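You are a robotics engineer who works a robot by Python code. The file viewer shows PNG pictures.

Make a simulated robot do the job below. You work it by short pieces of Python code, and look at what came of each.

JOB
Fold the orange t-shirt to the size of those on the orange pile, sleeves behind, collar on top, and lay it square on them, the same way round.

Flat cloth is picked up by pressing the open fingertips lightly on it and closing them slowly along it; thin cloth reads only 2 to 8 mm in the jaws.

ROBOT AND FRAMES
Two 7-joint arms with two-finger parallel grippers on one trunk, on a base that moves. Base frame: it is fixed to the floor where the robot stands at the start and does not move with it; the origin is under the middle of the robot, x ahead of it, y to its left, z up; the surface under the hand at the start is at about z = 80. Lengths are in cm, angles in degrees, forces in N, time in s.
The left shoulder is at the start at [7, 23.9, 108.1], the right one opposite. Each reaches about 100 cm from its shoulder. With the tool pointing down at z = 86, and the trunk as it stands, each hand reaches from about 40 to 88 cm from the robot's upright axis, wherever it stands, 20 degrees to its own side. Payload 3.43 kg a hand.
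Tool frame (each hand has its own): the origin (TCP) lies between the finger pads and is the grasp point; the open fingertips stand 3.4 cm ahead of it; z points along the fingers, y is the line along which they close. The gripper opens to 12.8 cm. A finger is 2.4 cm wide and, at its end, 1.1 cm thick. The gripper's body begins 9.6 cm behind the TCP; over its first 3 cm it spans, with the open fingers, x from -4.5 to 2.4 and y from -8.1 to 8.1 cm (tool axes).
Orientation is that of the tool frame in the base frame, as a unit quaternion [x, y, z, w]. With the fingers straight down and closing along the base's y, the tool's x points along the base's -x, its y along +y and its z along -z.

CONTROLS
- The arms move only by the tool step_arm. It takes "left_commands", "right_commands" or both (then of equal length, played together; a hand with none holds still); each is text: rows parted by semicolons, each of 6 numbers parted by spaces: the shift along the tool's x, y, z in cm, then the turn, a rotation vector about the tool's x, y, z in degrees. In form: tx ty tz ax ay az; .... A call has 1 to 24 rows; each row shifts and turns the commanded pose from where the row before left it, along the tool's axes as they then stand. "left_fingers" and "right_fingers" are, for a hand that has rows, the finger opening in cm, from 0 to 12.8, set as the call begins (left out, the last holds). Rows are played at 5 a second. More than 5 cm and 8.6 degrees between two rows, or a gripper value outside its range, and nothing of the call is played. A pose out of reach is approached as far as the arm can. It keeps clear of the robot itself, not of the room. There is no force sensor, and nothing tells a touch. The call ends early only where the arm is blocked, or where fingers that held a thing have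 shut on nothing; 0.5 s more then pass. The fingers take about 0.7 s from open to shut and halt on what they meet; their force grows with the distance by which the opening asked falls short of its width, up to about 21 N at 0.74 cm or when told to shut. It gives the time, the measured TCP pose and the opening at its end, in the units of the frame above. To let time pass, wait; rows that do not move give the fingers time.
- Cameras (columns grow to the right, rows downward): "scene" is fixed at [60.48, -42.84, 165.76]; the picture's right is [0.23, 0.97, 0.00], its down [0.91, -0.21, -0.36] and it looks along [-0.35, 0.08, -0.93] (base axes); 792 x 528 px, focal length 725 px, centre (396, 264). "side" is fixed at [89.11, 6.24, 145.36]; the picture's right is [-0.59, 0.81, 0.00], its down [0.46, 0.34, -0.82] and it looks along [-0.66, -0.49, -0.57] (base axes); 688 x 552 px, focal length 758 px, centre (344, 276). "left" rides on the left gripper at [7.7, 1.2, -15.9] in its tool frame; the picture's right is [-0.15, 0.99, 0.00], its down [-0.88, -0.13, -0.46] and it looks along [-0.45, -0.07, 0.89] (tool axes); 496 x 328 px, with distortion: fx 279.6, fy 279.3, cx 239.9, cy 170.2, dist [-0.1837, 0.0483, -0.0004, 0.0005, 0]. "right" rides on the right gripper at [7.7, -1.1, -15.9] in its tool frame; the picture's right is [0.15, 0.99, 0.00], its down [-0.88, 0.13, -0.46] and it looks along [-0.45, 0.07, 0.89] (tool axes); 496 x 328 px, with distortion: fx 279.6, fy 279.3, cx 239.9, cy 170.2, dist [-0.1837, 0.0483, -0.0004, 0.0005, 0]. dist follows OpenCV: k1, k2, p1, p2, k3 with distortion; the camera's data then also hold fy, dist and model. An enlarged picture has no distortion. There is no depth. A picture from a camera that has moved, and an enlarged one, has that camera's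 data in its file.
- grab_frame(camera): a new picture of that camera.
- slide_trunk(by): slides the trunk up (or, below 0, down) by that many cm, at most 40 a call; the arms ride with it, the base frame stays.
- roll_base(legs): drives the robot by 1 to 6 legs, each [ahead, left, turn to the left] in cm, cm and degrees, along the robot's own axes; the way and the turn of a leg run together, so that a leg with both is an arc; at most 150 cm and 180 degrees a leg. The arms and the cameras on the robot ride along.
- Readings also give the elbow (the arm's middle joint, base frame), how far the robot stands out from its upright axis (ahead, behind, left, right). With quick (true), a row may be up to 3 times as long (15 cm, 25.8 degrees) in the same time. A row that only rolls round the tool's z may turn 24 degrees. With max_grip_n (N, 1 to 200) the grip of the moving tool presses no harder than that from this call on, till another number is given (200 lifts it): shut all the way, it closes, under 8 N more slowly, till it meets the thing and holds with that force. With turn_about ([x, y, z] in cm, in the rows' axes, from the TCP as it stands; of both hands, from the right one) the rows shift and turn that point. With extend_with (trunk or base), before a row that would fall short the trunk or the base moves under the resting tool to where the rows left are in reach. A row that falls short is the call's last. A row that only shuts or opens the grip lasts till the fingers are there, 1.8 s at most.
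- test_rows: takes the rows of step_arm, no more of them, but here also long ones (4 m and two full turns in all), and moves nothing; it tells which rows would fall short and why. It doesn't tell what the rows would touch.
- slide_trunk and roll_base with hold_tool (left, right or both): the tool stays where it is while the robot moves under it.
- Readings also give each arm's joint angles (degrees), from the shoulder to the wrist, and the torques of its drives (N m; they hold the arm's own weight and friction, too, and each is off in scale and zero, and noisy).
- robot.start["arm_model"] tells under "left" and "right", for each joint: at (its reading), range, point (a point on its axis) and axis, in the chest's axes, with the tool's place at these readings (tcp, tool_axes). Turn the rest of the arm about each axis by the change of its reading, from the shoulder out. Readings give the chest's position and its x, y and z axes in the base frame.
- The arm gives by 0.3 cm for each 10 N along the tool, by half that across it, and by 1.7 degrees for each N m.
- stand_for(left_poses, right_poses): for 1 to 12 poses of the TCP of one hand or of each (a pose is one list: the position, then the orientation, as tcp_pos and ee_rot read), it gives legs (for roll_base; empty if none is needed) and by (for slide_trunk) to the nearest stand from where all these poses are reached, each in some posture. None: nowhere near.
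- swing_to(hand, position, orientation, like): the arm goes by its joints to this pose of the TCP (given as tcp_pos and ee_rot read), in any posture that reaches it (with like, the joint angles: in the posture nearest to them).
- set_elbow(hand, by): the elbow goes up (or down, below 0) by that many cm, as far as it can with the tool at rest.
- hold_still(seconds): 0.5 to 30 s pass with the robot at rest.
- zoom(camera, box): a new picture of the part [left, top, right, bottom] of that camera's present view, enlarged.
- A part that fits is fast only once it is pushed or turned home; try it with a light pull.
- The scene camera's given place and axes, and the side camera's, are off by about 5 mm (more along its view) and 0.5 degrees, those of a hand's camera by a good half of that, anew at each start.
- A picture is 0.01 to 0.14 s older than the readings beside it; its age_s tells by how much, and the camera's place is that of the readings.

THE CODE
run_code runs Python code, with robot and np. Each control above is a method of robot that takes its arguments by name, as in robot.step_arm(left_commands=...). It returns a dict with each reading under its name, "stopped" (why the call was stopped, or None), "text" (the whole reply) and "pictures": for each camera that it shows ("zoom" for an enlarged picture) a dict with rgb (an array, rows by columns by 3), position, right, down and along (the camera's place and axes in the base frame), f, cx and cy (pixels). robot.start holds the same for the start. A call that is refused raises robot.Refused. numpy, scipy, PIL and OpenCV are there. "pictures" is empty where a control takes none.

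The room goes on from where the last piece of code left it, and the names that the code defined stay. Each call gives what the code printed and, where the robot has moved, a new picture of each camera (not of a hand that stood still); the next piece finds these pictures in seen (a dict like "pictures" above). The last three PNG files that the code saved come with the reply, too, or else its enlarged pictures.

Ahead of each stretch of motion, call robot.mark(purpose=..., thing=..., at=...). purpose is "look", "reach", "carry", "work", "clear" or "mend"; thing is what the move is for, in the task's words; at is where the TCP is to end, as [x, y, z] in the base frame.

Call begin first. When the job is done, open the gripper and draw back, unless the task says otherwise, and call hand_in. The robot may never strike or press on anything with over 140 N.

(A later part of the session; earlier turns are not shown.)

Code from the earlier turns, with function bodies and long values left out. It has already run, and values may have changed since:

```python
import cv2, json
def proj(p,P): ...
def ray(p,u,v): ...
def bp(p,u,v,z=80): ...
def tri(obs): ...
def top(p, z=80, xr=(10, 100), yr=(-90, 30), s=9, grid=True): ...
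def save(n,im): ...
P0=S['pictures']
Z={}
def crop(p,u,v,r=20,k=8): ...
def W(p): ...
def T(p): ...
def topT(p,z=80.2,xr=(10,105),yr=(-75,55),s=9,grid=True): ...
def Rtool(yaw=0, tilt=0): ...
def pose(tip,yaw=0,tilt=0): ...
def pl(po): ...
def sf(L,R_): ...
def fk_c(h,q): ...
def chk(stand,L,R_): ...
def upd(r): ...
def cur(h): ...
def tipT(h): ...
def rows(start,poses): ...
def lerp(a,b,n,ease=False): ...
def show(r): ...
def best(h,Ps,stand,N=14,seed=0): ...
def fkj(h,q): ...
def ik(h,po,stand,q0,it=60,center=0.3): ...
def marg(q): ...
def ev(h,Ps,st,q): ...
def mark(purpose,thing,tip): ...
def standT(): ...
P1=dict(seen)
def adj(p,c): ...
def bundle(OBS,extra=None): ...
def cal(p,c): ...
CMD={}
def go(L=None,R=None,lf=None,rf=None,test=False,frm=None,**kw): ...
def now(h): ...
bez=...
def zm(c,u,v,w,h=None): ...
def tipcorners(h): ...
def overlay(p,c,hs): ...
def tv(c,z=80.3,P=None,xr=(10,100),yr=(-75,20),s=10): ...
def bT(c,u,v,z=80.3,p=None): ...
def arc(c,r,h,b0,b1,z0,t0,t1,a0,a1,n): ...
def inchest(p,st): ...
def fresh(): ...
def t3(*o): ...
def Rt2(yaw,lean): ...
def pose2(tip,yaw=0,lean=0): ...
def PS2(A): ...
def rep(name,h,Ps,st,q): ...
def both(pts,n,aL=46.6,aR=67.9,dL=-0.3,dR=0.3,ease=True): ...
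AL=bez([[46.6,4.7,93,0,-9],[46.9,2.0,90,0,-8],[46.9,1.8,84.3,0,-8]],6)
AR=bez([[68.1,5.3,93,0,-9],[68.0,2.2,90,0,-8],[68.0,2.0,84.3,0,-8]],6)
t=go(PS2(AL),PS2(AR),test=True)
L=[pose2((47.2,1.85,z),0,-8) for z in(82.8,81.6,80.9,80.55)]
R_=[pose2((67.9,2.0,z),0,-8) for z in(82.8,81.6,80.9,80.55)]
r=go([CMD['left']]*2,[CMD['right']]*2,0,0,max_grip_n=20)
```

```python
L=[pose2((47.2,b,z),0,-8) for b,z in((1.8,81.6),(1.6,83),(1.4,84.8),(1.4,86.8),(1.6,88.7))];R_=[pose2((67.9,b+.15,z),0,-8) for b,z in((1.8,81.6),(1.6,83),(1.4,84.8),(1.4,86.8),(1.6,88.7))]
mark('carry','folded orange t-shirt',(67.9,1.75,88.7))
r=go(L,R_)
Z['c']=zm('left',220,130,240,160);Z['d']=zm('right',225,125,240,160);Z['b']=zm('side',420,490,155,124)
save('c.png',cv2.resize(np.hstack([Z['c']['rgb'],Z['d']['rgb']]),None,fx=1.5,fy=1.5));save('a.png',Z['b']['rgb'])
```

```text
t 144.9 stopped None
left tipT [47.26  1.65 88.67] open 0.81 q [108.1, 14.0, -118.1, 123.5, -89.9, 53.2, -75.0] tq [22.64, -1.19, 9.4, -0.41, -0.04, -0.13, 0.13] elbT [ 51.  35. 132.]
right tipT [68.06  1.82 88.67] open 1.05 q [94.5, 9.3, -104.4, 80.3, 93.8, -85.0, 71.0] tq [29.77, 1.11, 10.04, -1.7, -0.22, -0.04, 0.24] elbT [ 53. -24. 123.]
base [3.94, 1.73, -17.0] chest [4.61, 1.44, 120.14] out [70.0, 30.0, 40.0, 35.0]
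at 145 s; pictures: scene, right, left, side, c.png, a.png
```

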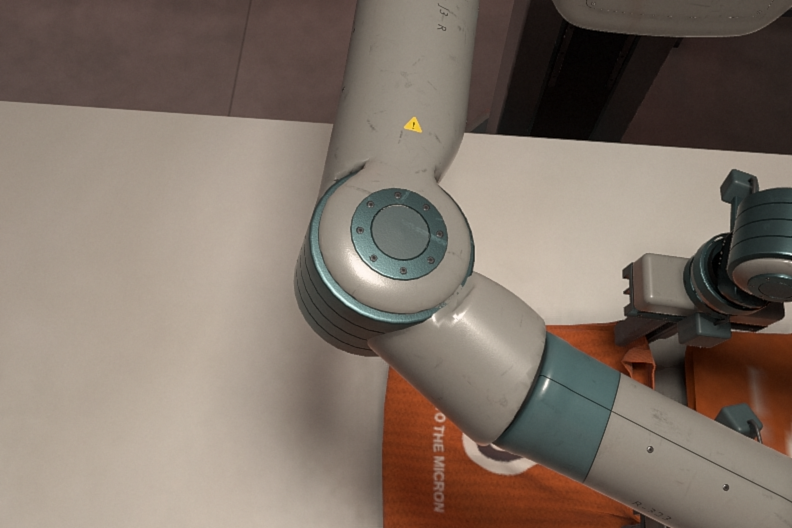

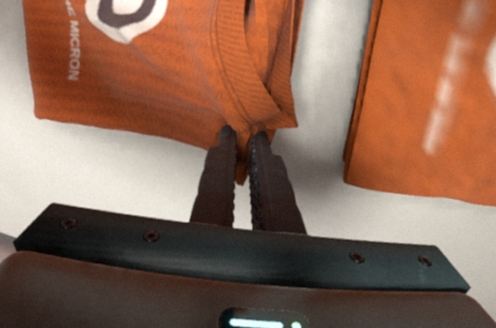

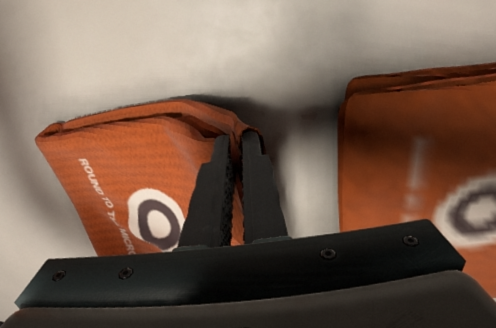

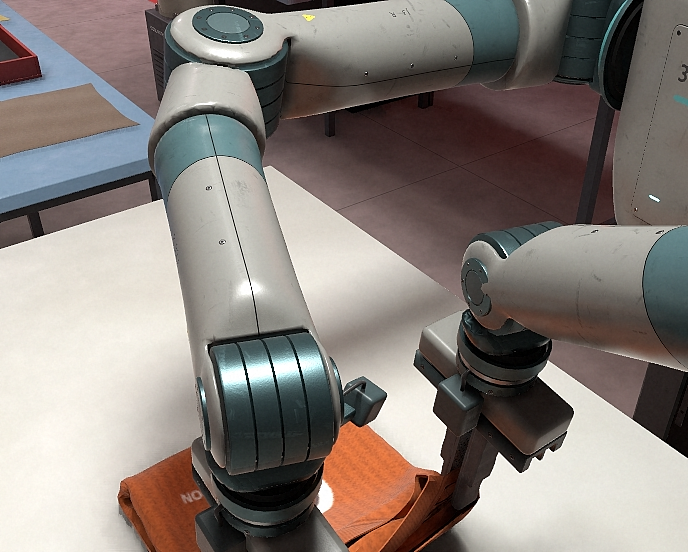

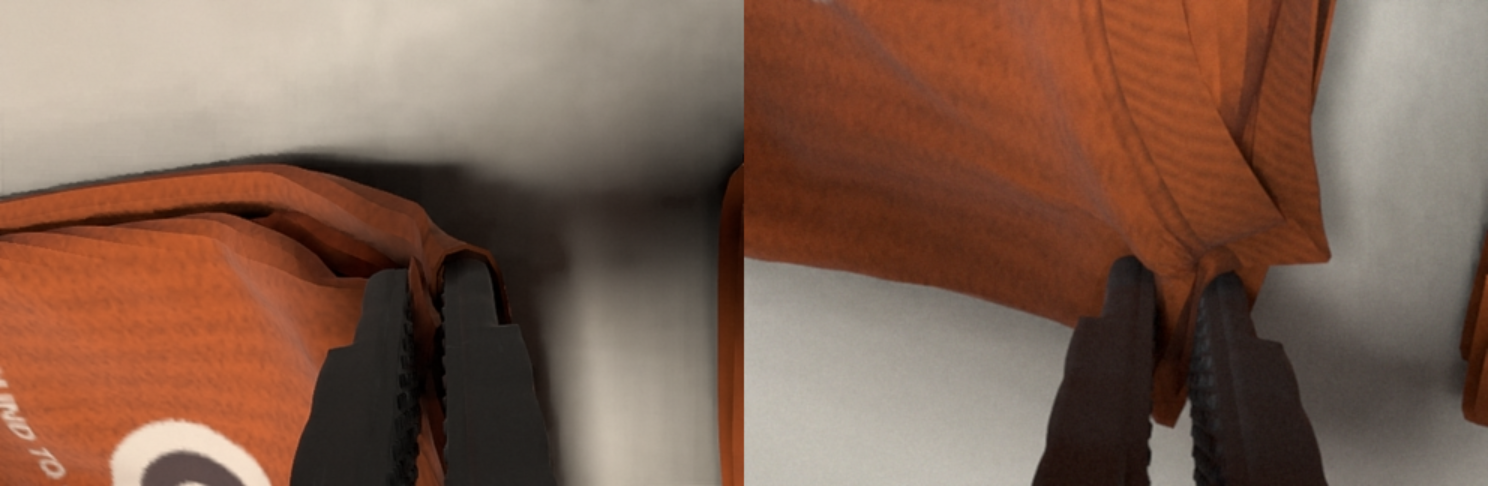

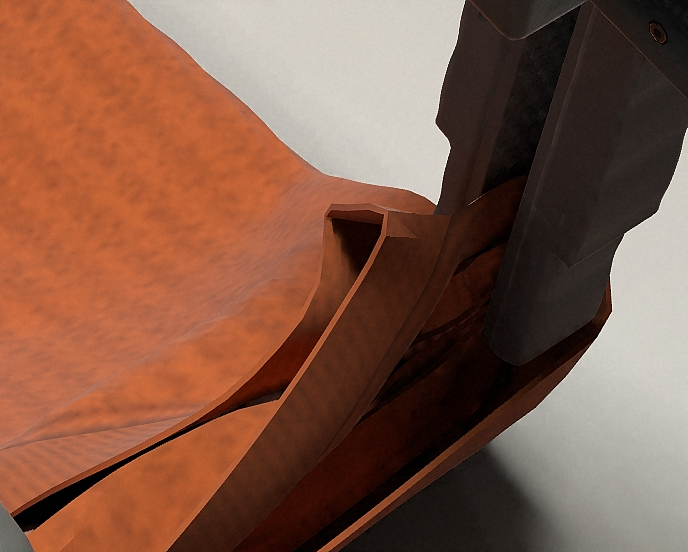

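```python
AL,AR=both([(1.7,88.7,-8),(2,95,-10),(7,98,-12)],5,47.5,68.3,-0.1,0.1)
mark('carry','folded orange t-shirt',(68.3,23,98))
r=go(PS2(AL),PS2(AR))
if not r['stopped']:
    r=upd(robot.roll_base(legs=[[0.3,16,0]]));show(r);print(standT());CMD.clear()
F=fresh()
save('c.png',np.hstack([tv(c,85,F,xr=(35,80),yr=(-10,55),s=10) for c in('left','right')]))
save('b.png',np.hstack([tv('scene',85,P,xr=(35,80),yr=(-15,35),s=12) for P in(P1,F)]))
```

```text
t 146.5 stopped None
left tipT [47.57  7.   97.94] open 0.81 q [115.9, 27.4, -112.7, 128.6, -78.4, 56.3, -86.1] tq [21.06, -2.79, 9.5, -2.45, 0.15, -0.14, 0.05] elbT [ 46.  44. 136.]
right tipT [68.45  7.21 97.93] open 1.05 q [100.9, 0.1, -101.2, 70.1, 99.5, -94.5, 69.2] tq [29.55, 1.91, 9.73, -3.03, -0.25, -0.17, 0.14] elbT [ 53. -17. 128.]
base [3.94, 1.73, -17.0] chest [4.59, 1.5, 120.2] out [70.0, 30.0, 49.0, 30.0]
t 148.7 stopped None
left tipT [47.62 22.88 97.93] open 0.81 q [115.9, 27.4, -112.7, 128.6, -78.4, 56.3, -86.1] tq [20.6, -2.75, 9.26, -2.15, 0.11, -0.14, 0.06] elbT [ 46.  60. 136.]
right tipT [68.49 23.1  97.95] open 1.05 q [100.9, 0.0, -101.2, 70.0, 99.5, -94.6, 69.1] tq [29.8, 2.36, 9.73, -3.01, -0.11, -0.14, 0.16] elbT [ 53.  -1. 128.]
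base [8.9, 16.75, -17.1] chest [9.54, 16.58, 120.2] out [70.0, 30.0, 49.0, 30.0]
(np.float64(3.2883683392464973), np.float64(18.680447897880853), 0.8999999999999986, 120.2)
at 149 s; pictures: scene, right, left, side, c.png, b.png
```

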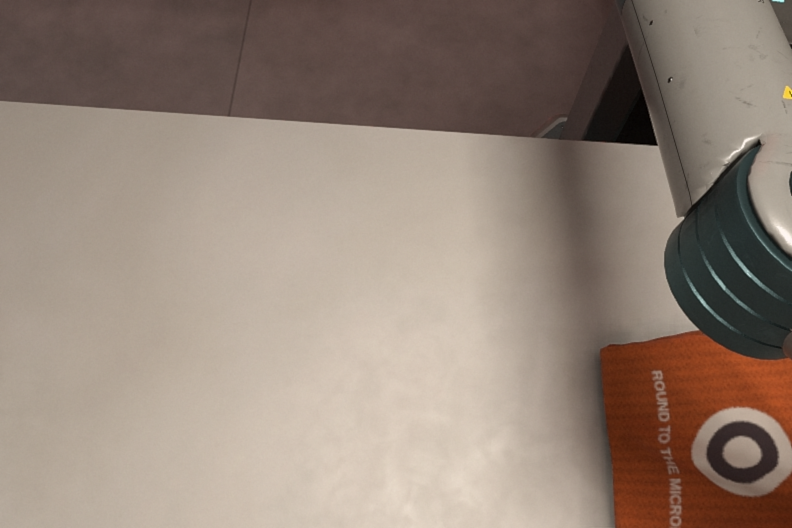

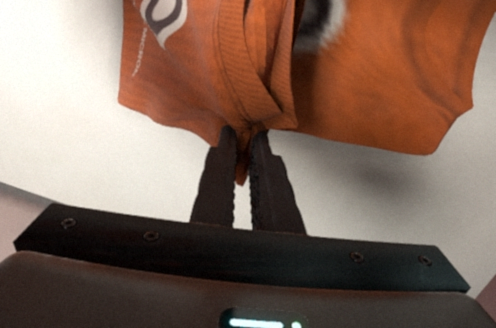

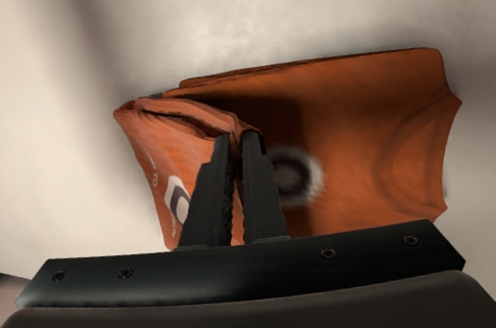

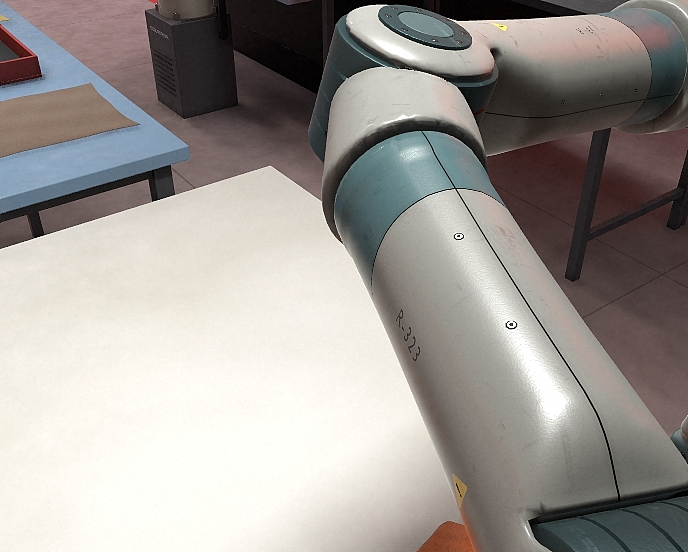

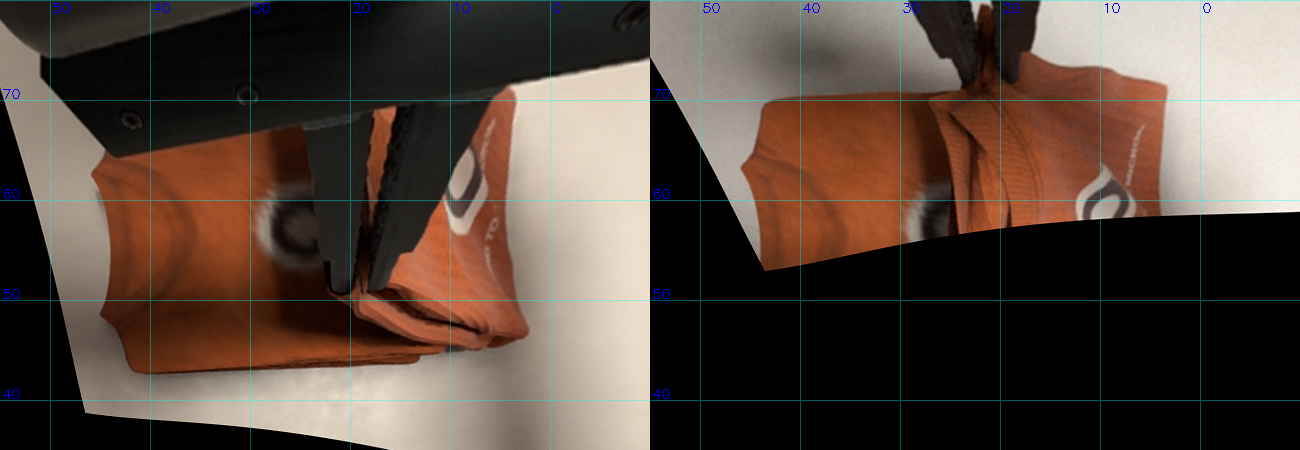

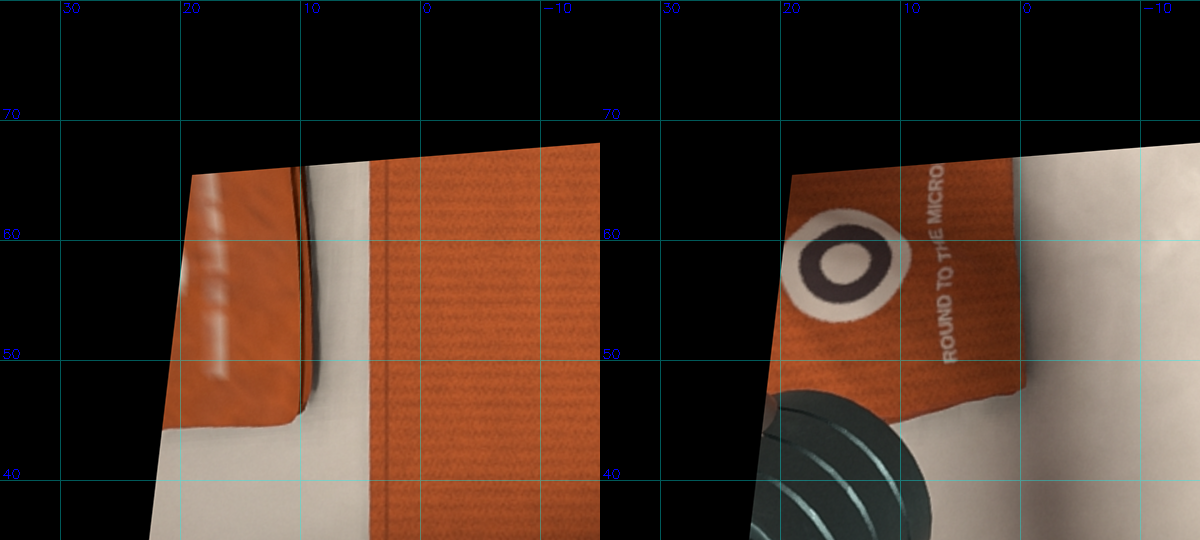

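```python
mark('carry','folded orange t-shirt',(67.6,36.5,89))
r=upd(robot.roll_base(legs=[[0,7.5,0]]));show(r);print(standT());CMD.clear()
if not r['stopped']:
    l=tipT('left');q=tipT('right')
    AL=bez([[*l,0,-12],[47.0,32.5,94,1,-12],[46.6,35.6,89.0,2,-12]],7)
    AR=bez([[*q,0,-12],[67.9,33.2,94,1,-12],[67.5,36.5,89.0,2,-12]],7)
    t=go(PS2(AL),PS2(AR),test=True)
    if 'every row' in t['text']:
        r=go(PS2(AL),PS2(AR))
F=fresh()
save('c.png',np.hstack([tv(c,86.5,F,xr=(35,80),yr=(-5,55),s=11) for c in('left','right')]))
save('b.png',np.hstack([tv('scene',z,P,xr=(35,80),yr=(-15,35),s=12) for P,z in((P1,84.5),(F,86.3))]))
```

```text
t 150.6 stopped None
left tipT [47.54 30.38 97.93] open 0.81 q [115.9, 27.4, -112.7, 128.6, -78.4, 56.3, -86.1] tq [20.8, -2.14, 9.03, -1.68, 0.08, -0.15, 0.08] elbT [ 46.  68. 136.]
right tipT [68.41 30.57 97.96] open 1.05 q [100.9, 0.0, -101.2, 70.0, 99.5, -94.6, 69.1] tq [29.38, 1.67, 9.64, -3.04, -0.13, -0.2, 0.15] elbT [ 53.   6. 128.]
base [11.39, 23.56, -17.3] chest [11.78, 23.77, 120.2] out [70.0, 30.0, 49.0, 30.0]
(np.float64(3.552093333128038), np.float64(25.92659508984447), 0.6999999999999993, 120.2)
every row is in reach
t 152.6 stopped None
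left tipT [46.59 35.63 89.01] open 0.81 q [108.0, 33.1, -121.1, 133.2, -95.5, 52.4, -81.0] tq [20.07, -3.46, 8.49, 0.08, 0.04, -0.03, 0.15] elbT [ 46.  72. 130.]
right tipT [67.5  36.49 88.96] open 1.05 q [92.8, -7.9, -103.5, 62.9, 94.2, -90.0, 68.7] tq [28.95, 1.59, 9.22, -2.03, -0.08, -0.07, 0.16] elbT [ 52.  12. 122.]
base [11.39, 23.55, -17.3] chest [11.8, 23.88, 120.29] out [69.0, 30.0, 53.0, 31.0]
at 153 s; pictures: scene, right, left, side, c.png, b.png
```

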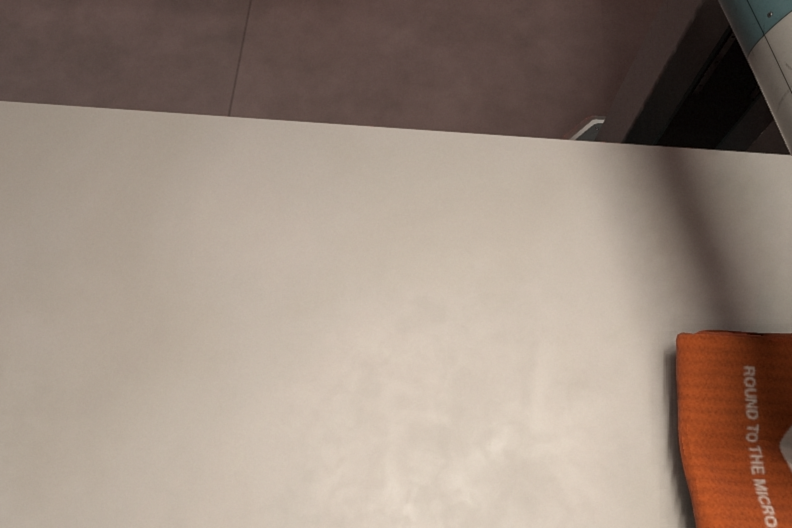

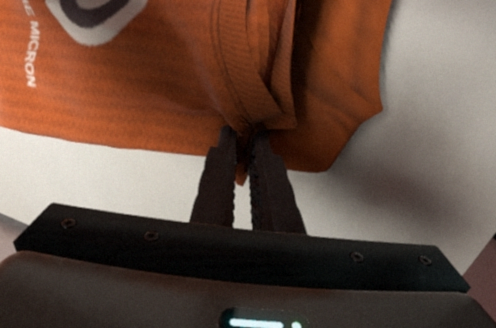

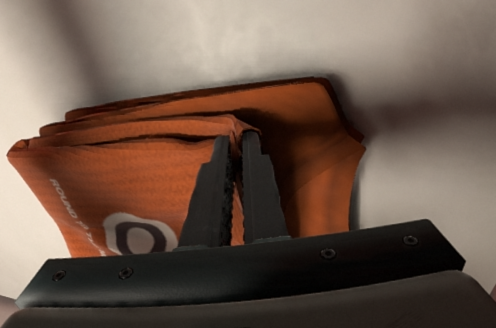

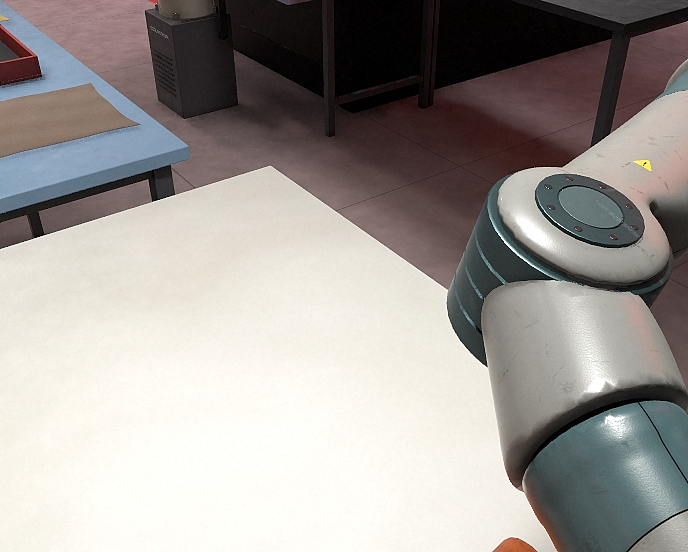

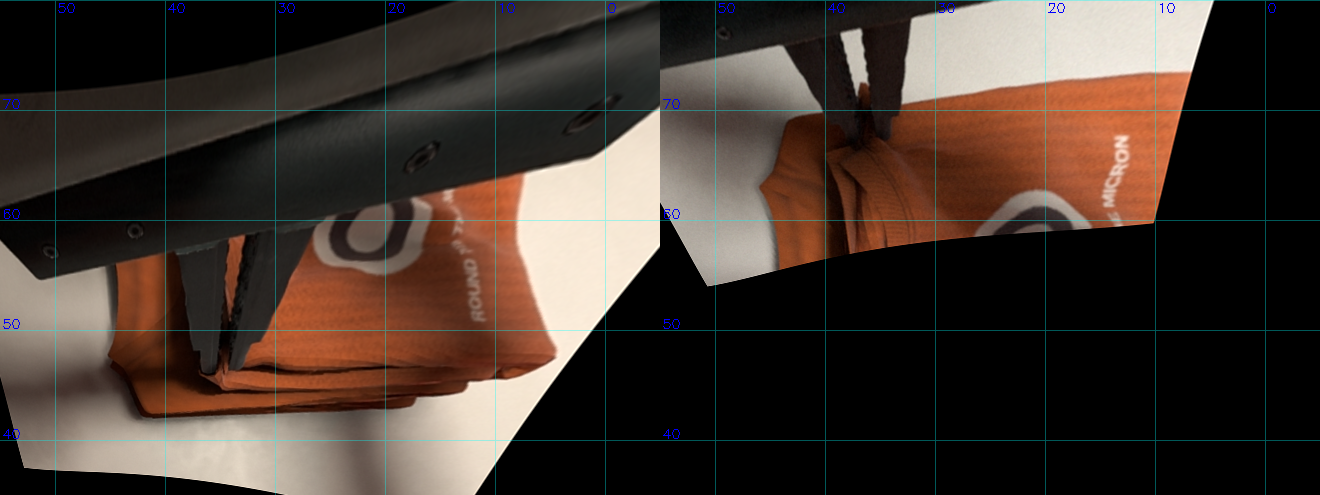

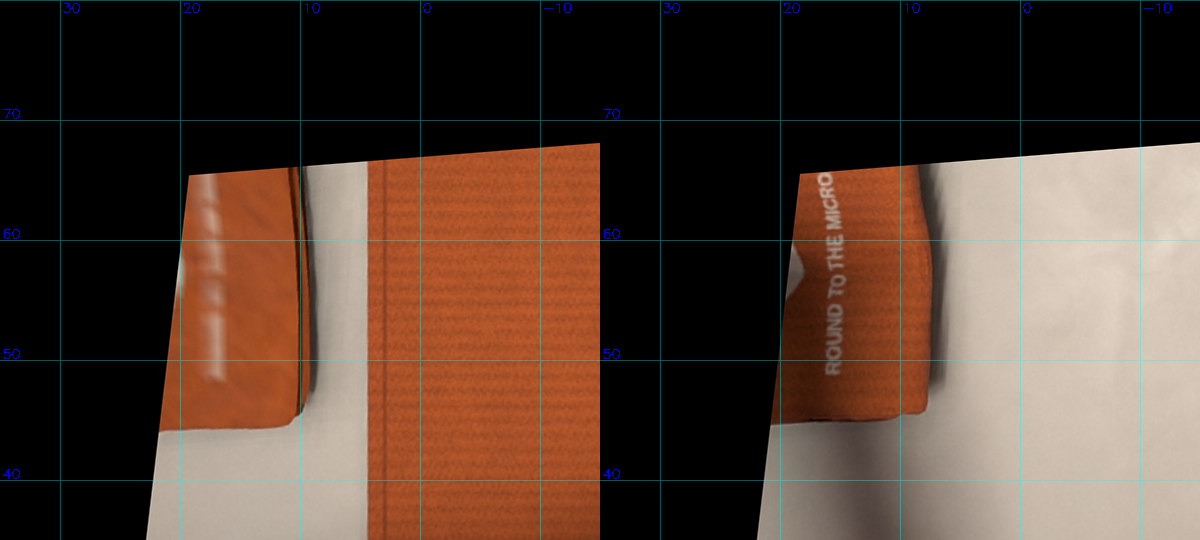

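```python
Z['a']=zm('scene',717,380,150,100);Z['c']=zm('left',90,160,180,120);Z['d']=zm('right',90,80,180,120)
save('a.png',Z['a']['rgb']);save('c.png',cv2.resize(np.hstack([Z['c']['rgb'],Z['d']['rgb']]),None,fx=1.5,fy=1.5))
print('R',t3((seen['scene'],'scene',749,368),(seen['left'],'left',56,180)))
print('near fold corner',t3((seen['scene'],'scene',679,336),(seen['left'],'left',8,153)))
print('pile tips',bT('left',366,148,84.6),bT('right',383,109,84.6),'P0',bT('left',444,97,84.6,P0['left']),bT('left',417,176,84.6,P0['left']))
print('pile corners',bT('left',326,84,84.7),bT('right',329,169,84.7))
print('far edge',[bT('right',u,v,87) for u,v in((2,127),(100,146),(200,156))])
```

```text
R (array([49.81, 14.74, 88.45]), [[np.float64(0.5), np.float64(0.9)], [np.float64(-0.6), np.float64(-0.8)]])
near fold corner (array([46.63,  7.61, 87.93]), [[np.float64(0.3), np.float64(0.7)], [np.float64(-0.5), np.float64(-0.6)]])
pile tips [48.6  45.72 84.6 ] [63.26 46.75 84.6 ] P0 [48.59 45.22 84.6 ] [63.41 46.75 84.6 ]
pile corners [43.02 42.25 84.7 ] [69.62 44.09 84.7 ]
far edge [array([73.29,  7.91, 87.  ]), array([72.17, 22.37, 87.  ]), array([70.47, 32.78, 87.  ])]
at 154 s; pictures: a.png, c.png
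```

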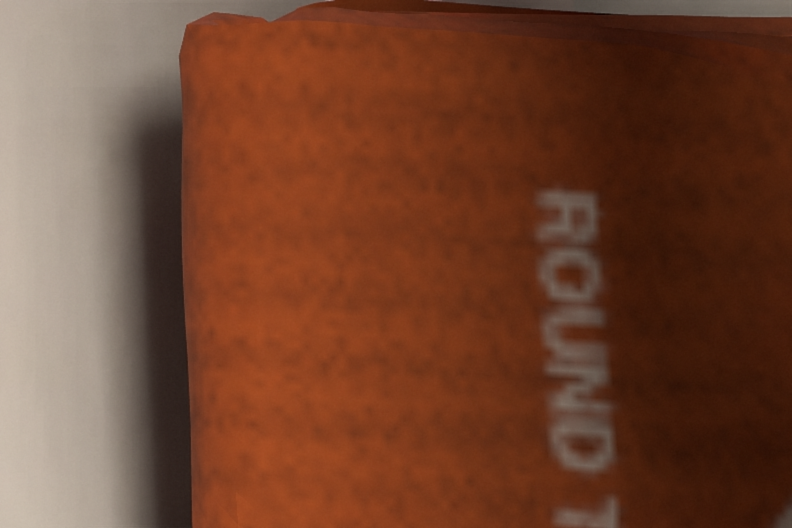

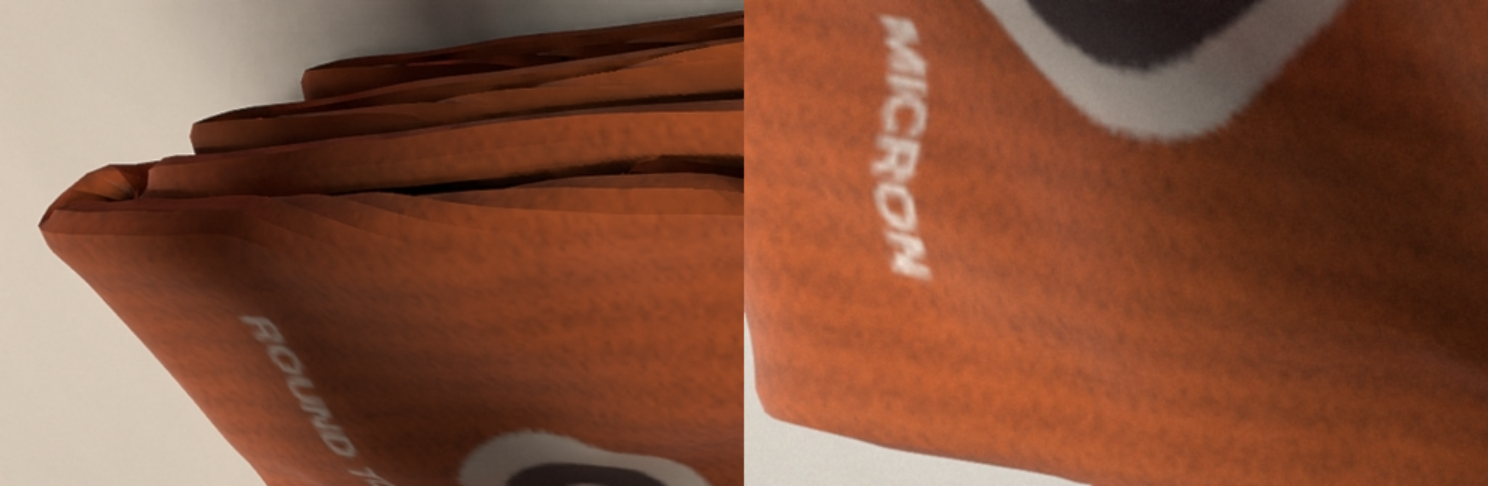

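```python
AL=bez([[46.6,35.6,89,2,-12],[46.2,37.5,89,1,-15],[46.2,38.7,87.9,1,-18]],5)
AR=bez([[67.5,36.5,89,2,-12],[67.1,38.0,89,1,-15],[67.1,38.9,87.9,1,-18]],5)
t=go(PS2(AL),PS2(AR),test=True)
if 'every row' in t['text']:
    mark('carry','folded orange t-shirt',AR[-1][:3])
    r=go(PS2(AL),PS2(AR))
F=fresh()
save('c.png',np.hstack([tv(c,87,F,xr=(35,80),yr=(-5,55),s=11) for c in('left','right')]))
save('b.png',np.hstack([tv('scene',z,P,xr=(35,80),yr=(-15,35),s=12) for P,z in((P1,84.5),(F,86.8))]))
```

```text
every row is in reach
t 155.6 stopped None
left tipT [46.21 38.76 87.9 ] open 0.81 q [106.3, 42.3, -123.5, 135.2, -98.6, 48.0, -88.1] tq [18.36, -3.47, 7.82, 0.1, 0.18, 0.08, 0.16] elbT [ 42.  77. 128.]
right tipT [67.09 38.93 87.92] open 1.05 q [91.9, -16.3, -107.2, 51.8, 95.3, -93.4, 66.8] tq [28.66, 1.43, 7.45, -2.56, -0.07, -0.12, 0.15] elbT [ 51.  18. 121.]
base [11.39, 23.55, -17.3] chest [11.78, 23.92, 120.27] out [69.0, 30.0, 59.0, 31.0]
at 156 s; pictures: scene, right, left, side, c.png, b.png
```

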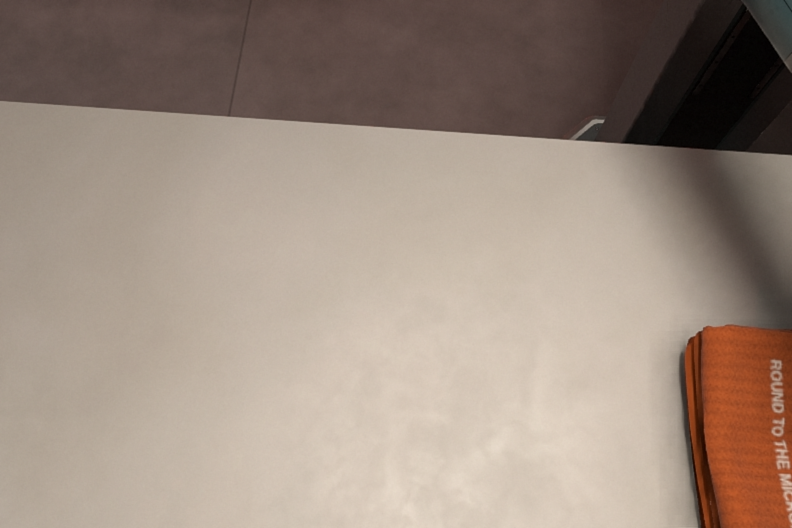

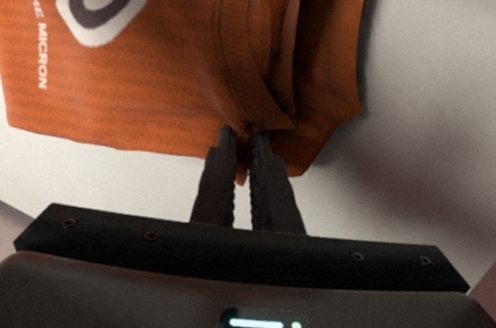

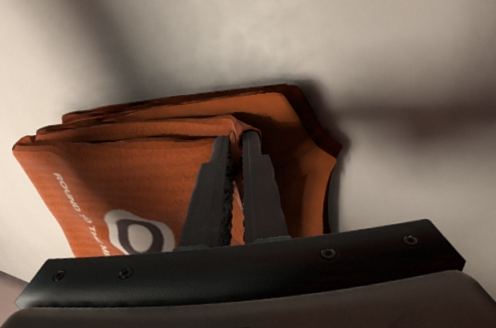

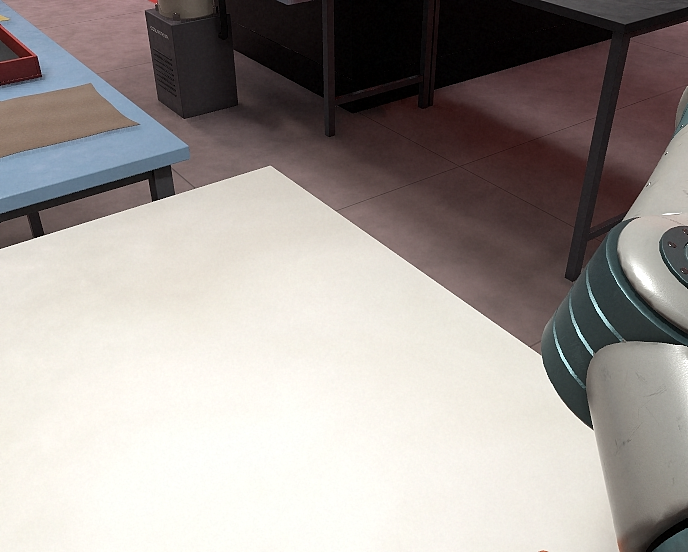

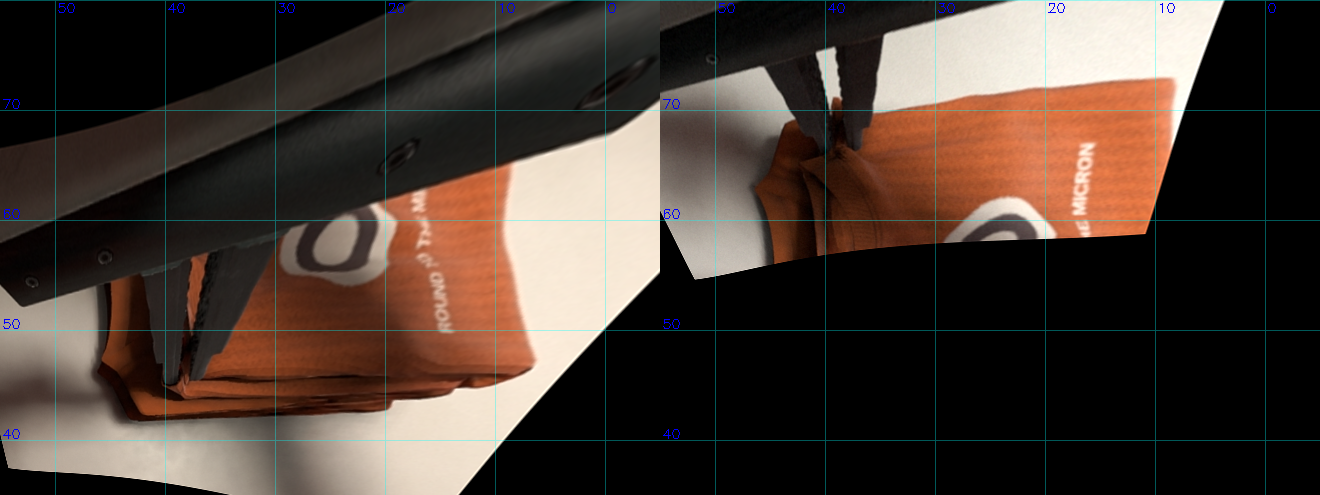

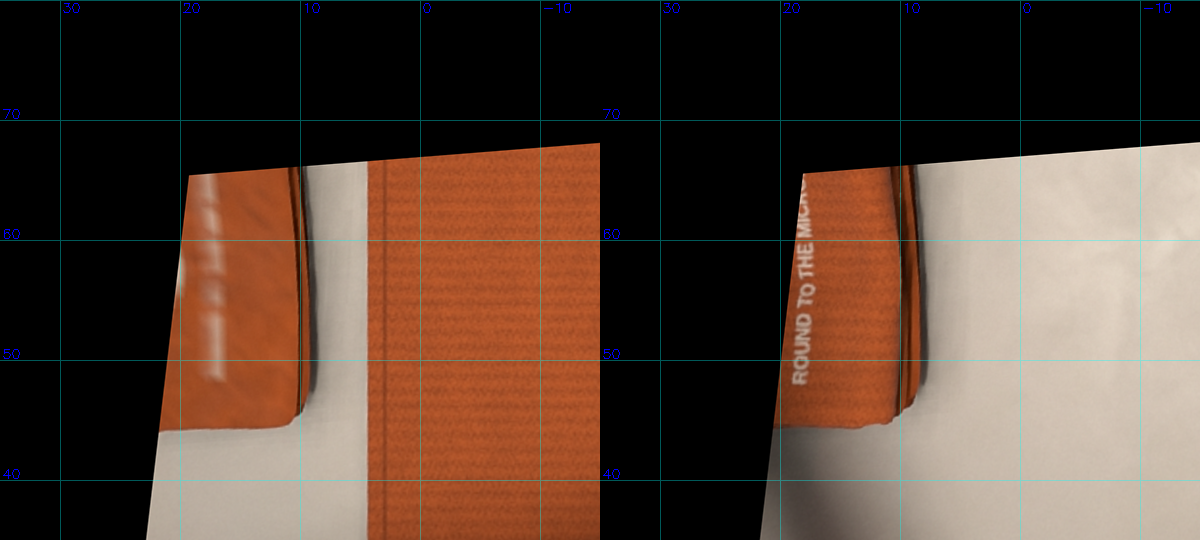

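```python
AL=np.vstack([[[46.2,39.2,87.9,1,-18]],bez([[46.2,39.2,87.9,1,-18],[46.2,42.5,89.5,1,-12],[46.2,44,94,1,-4],[45,43,102,1,0]],9)])
AR=np.vstack([[[67.1,39.4,87.9,1,-18]],bez([[67.1,39.4,87.9,1,-18],[67.1,42.5,89.5,1,-12],[67.1,44,94,1,-4],[66,41,102,1,0]],9)])
t=go(PS2(AL),PS2(AR),test=True)
if 'every row' in t['text']:
    mark('clear','folded orange t-shirt on the pile',AR[-1][:3])
    r=go(PS2(AL),PS2(AR),3.8,3.8)
F=fresh()
save('c.png',np.hstack([tv(c,87,F,xr=(35,80),yr=(0,55),s=12) for c in('left','right')]))
Z['c']=zm('left',190,160,330,220);Z['d']=zm('right',190,90,270,180)
save('a.png',cv2.resize(np.hstack([Z['c']['rgb'],Z['d']['rgb']]),None,fx=1.5,fy=1.5))
```

```text
every row is in reach
t 159.5 stopped None
left tipT [ 44.95  43.12 101.96] open 3.81 q [127.1, 37.3, -117.7, 135.0, -70.9, 68.2, -92.6] tq [18.14, -6.07, 8.56, -3.31, 0.07, 0.13, 0.07] elbT [ 39.  74. 141.]
right tipT [ 65.9   41.03 101.94] open 3.84 q [101.1, -5.0, -93.1, 67.1, 101.3, -90.6, 71.6] tq [28.98, 3.38, 9.67, -2.05, 0.01, 0.01, 0.23] elbT [ 52.  10. 128.]
base [11.39, 23.56, -17.3] chest [11.79, 23.93, 120.29] out [68.0, 30.0, 56.0, 30.0]
at 159 s; pictures: scene, right, left, side, c.png, a.png
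```

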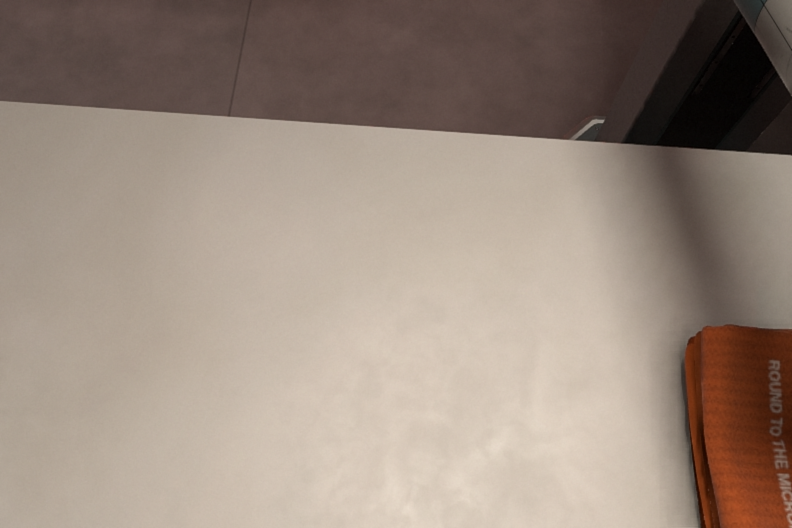

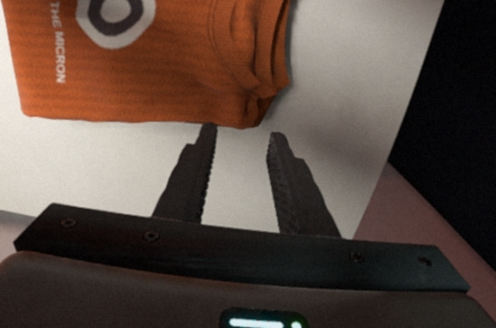

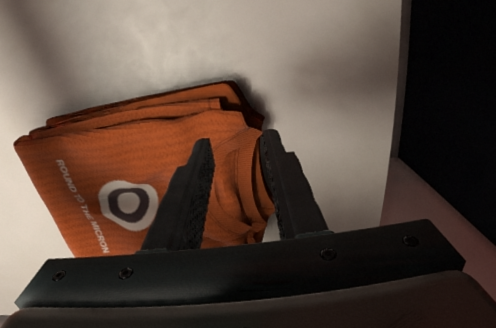

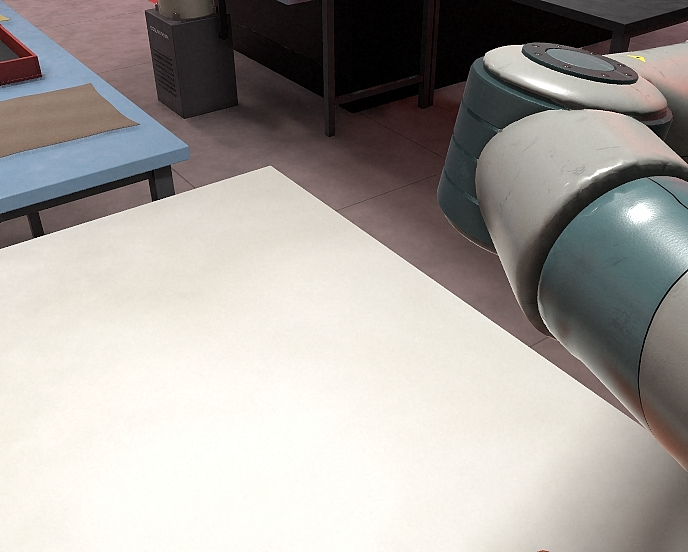

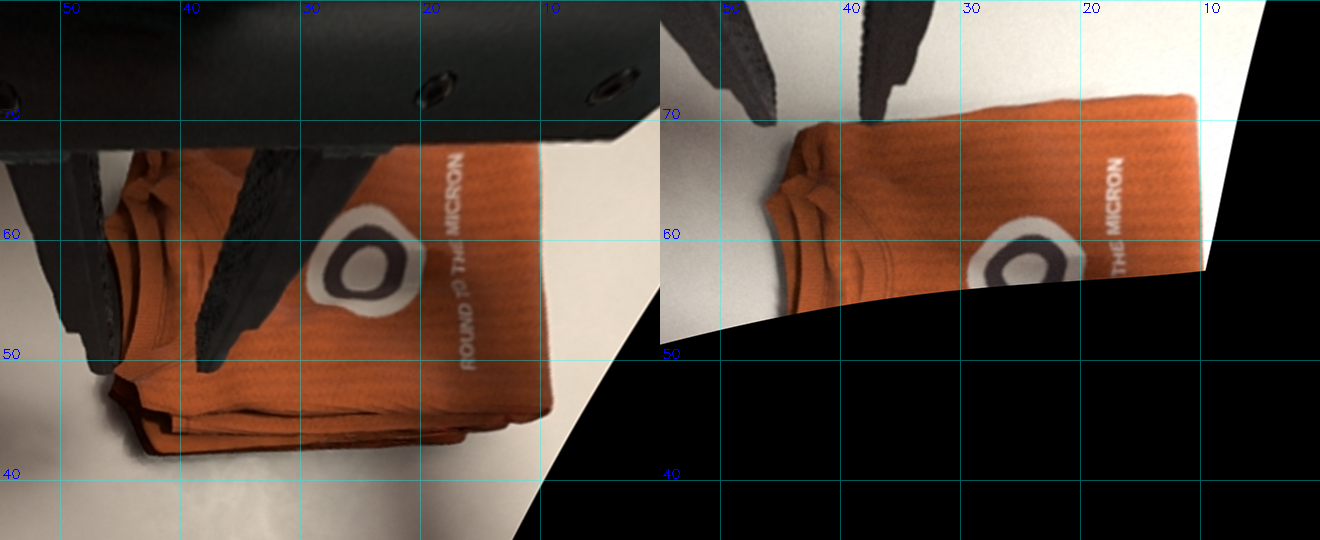

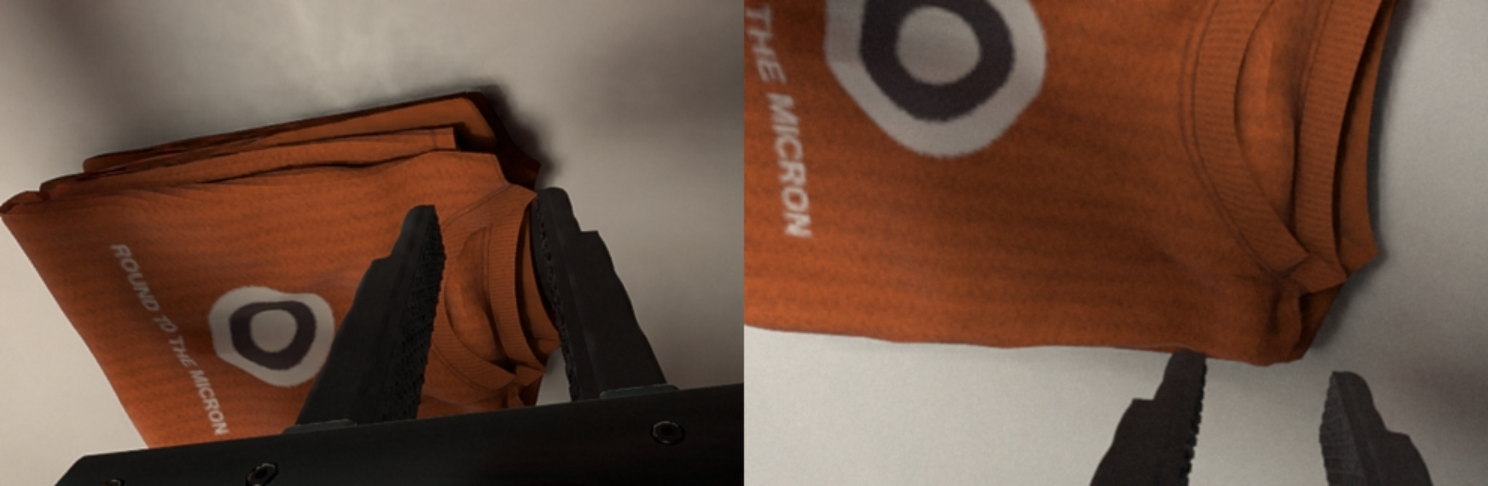

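```python
Z['c']=zm('left',255,225,90,60);Z['d']=zm('right',255,95,105,70);Z['e']=zm('left',230,125,105,70)
save('a.png',cv2.resize(np.hstack([Z['c']['rgb'],Z['d']['rgb']]),None,fx=1.5,fy=1.5))
save('b.png',cv2.resize(Z['e']['rgb'],None,fx=1.8,fy=1.8))
print('logo',t3((seen['left'],'left',129,202),(seen['right'],'right',115,7)))
print('N',t3((seen['left'],'left',106,251),(seen['right'],'right',60,80)))
print('R',t3((seen['left'],'left',60,162),(seen['scene'],'scene',775,362)))
print('corner',t3((seen['left'],'left',14,146),(seen['scene'],'scene',705,328)))
```

```text
logo (array([57.27, 25.06, 87.6 ]), [[np.float64(-0.8), np.float64(0.1)], [np.float64(1.0), np.float64(0.3)]])
N (array([66.48, 17.66, 87.71]), [[np.float64(-0.4), np.float64(0.1)], [np.float64(0.6), np.float64(0.1)]])
R (array([49.01, 17.47, 88.73]), [[np.float64(-0.6), np.float64(-0.6)], [np.float64(0.6), np.float64(1.0)]])
corner (array([45.68, 10.43, 88.29]), [[np.float64(-1.0), np.float64(-0.9)], [np.float64(0.7), np.float64(1.5)]])
at 159 s; pictures: a.png, b.png
```

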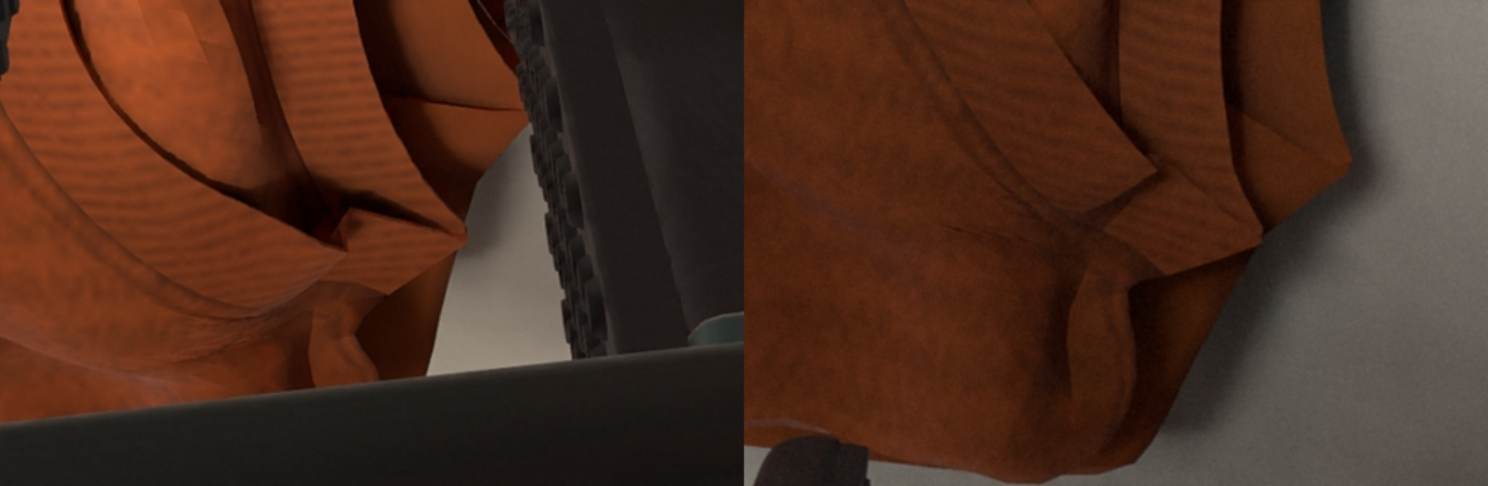

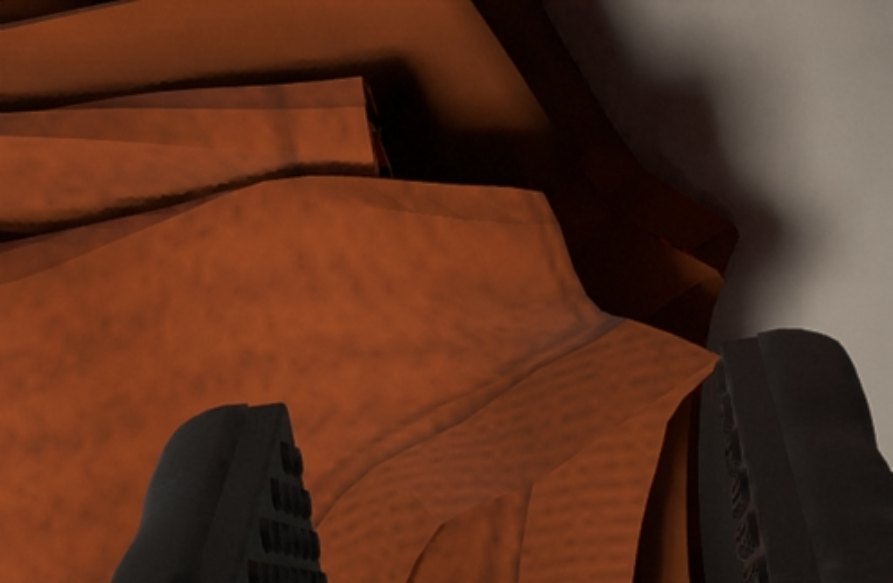

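```python
def pr(n,l,r_): print(n,t3((Z['c'],'left',l[0]/1.5,l[1]/1.5),(Z['d'],'right',(r_[0]-744)/1.5,r_[1]/1.5)))
pr('far tip',(466,238),(1262,240));pr('kink',(345,252),(1157,172));pr('junction',(388,294),(1166,275));pr('hump',(312,345),(1068,335));pr('hump edge',(352,335),(1128,315))
pr('pile tip',(535,112),(1350,162))
print('near tip',[bT('left',720/1.8,357/1.8,z,Z['e']) for z in(86,87,88)],'near sh',[bT('left',545/1.8,192/1.8,z,Z['e']) for z in(87,88)])
```

```text
far tip (array([64.71, 45.14, 86.34]), [[np.float64(2.0), np.float64(0.5)], [np.float64(-2.1), np.float64(-0.9)]])
kink (array([63.58, 42.8 , 87.84]), [[np.float64(2.5), np.float64(0.5)], [np.float64(-2.7), np.float64(-1.2)]])
junction (array([65.56, 43.46, 86.78]), [[np.float64(1.3), np.float64(0.3)], [np.float64(-1.4), np.float64(-0.6)]])
hump (array([67.07, 41.82, 86.32]), [[np.float64(2.7), np.float64(0.5)], [np.float64(-2.8), np.float64(-1.2)]])
hump edge (array([66.32, 42.76, 87.04]), [[np.float64(5.0), np.float64(0.9)], [np.float64(-5.1), np.float64(-2.2)]])
pile tip (array([63.35, 46.84, 84.25]), [[np.float64(1.8), np.float64(0.4)], [np.float64(-1.9), np.float64(-0.8)]])
near tip [array([49.54, 45.71, 86.  ]), array([49.18, 45.66, 87.  ]), array([48.83, 45.62, 88.  ])] near sh [array([46.21, 43.24, 87.  ]), array([45.94, 43.27, 88.  ])]
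at 159 s; pictures: none, as the robot has not moved
```

```python
AL=bez([[45,43,102,1,0],[44,50,108,0,0],[42,58,110,0,0]],8)
AR=bez([[66,41,102,1,0],[60,33,110,0,0],[50,22,113,0,0]],8)
t=go(PS2(AL),PS2(AR),test=True)
if 'every row' in t['text']:
    mark('clear','folded orange t-shirt on the pile',AR[-1][:3])
    r=go(PS2(AL),PS2(AR),12.8,12.8,max_grip_n=200)
F=fresh()
def outline(im,xr,yr,s):
    P=np.array([(44.5,11),(42.8,42),(48.6,45.3),(63.3,46.7),(69.8,44),(71.6,12),(58,10)])
    uv=np.c_[(yr[1]-P[:,1])*s,(xr[1]-P[:,0])*s];cv2.polylines(im,[uv.round().astype(np.int32)],True,(0,255,0),1);return im
save('c.png',np.hstack([outline(tv(c,87.3,F,xr=(35,80),yr=(0,55),s=12),(35,80),(0,55),12) for c in('left','right')]))
Z['d']=zm('right',270,160,300,200);save('a.png',cv2.resize(Z['d']['rgb'],None,fx=2,fy=2))
```

```text
every row is in reach
t 162.0 stopped None
left tipT [ 41.94  58.07 109.95] open 12.81 q [140.8, 62.8, -117.8, 134.5, -61.9, 88.7, -114.8] tq [12.46, -13.07, 8.46, -3.85, -0.09, 0.0, 0.1] elbT [ 25.  87. 136.]
right tipT [ 49.94  21.98 113.01] open 12.75 q [113.4, 24.2, -85.5, 113.8, 115.1, -93.9, 92.0] tq [23.24, 0.12, 9.37, -4.37, 0.05, -0.07, 0.13] elbT [ 48. -12. 136.]
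base [11.39, 23.56, -17.3] chest [11.65, 23.93, 120.17] out [54.0, 30.0, 68.0, 45.0]
at 162 s; pictures: scene, right, left, side, c.png, a.png
```

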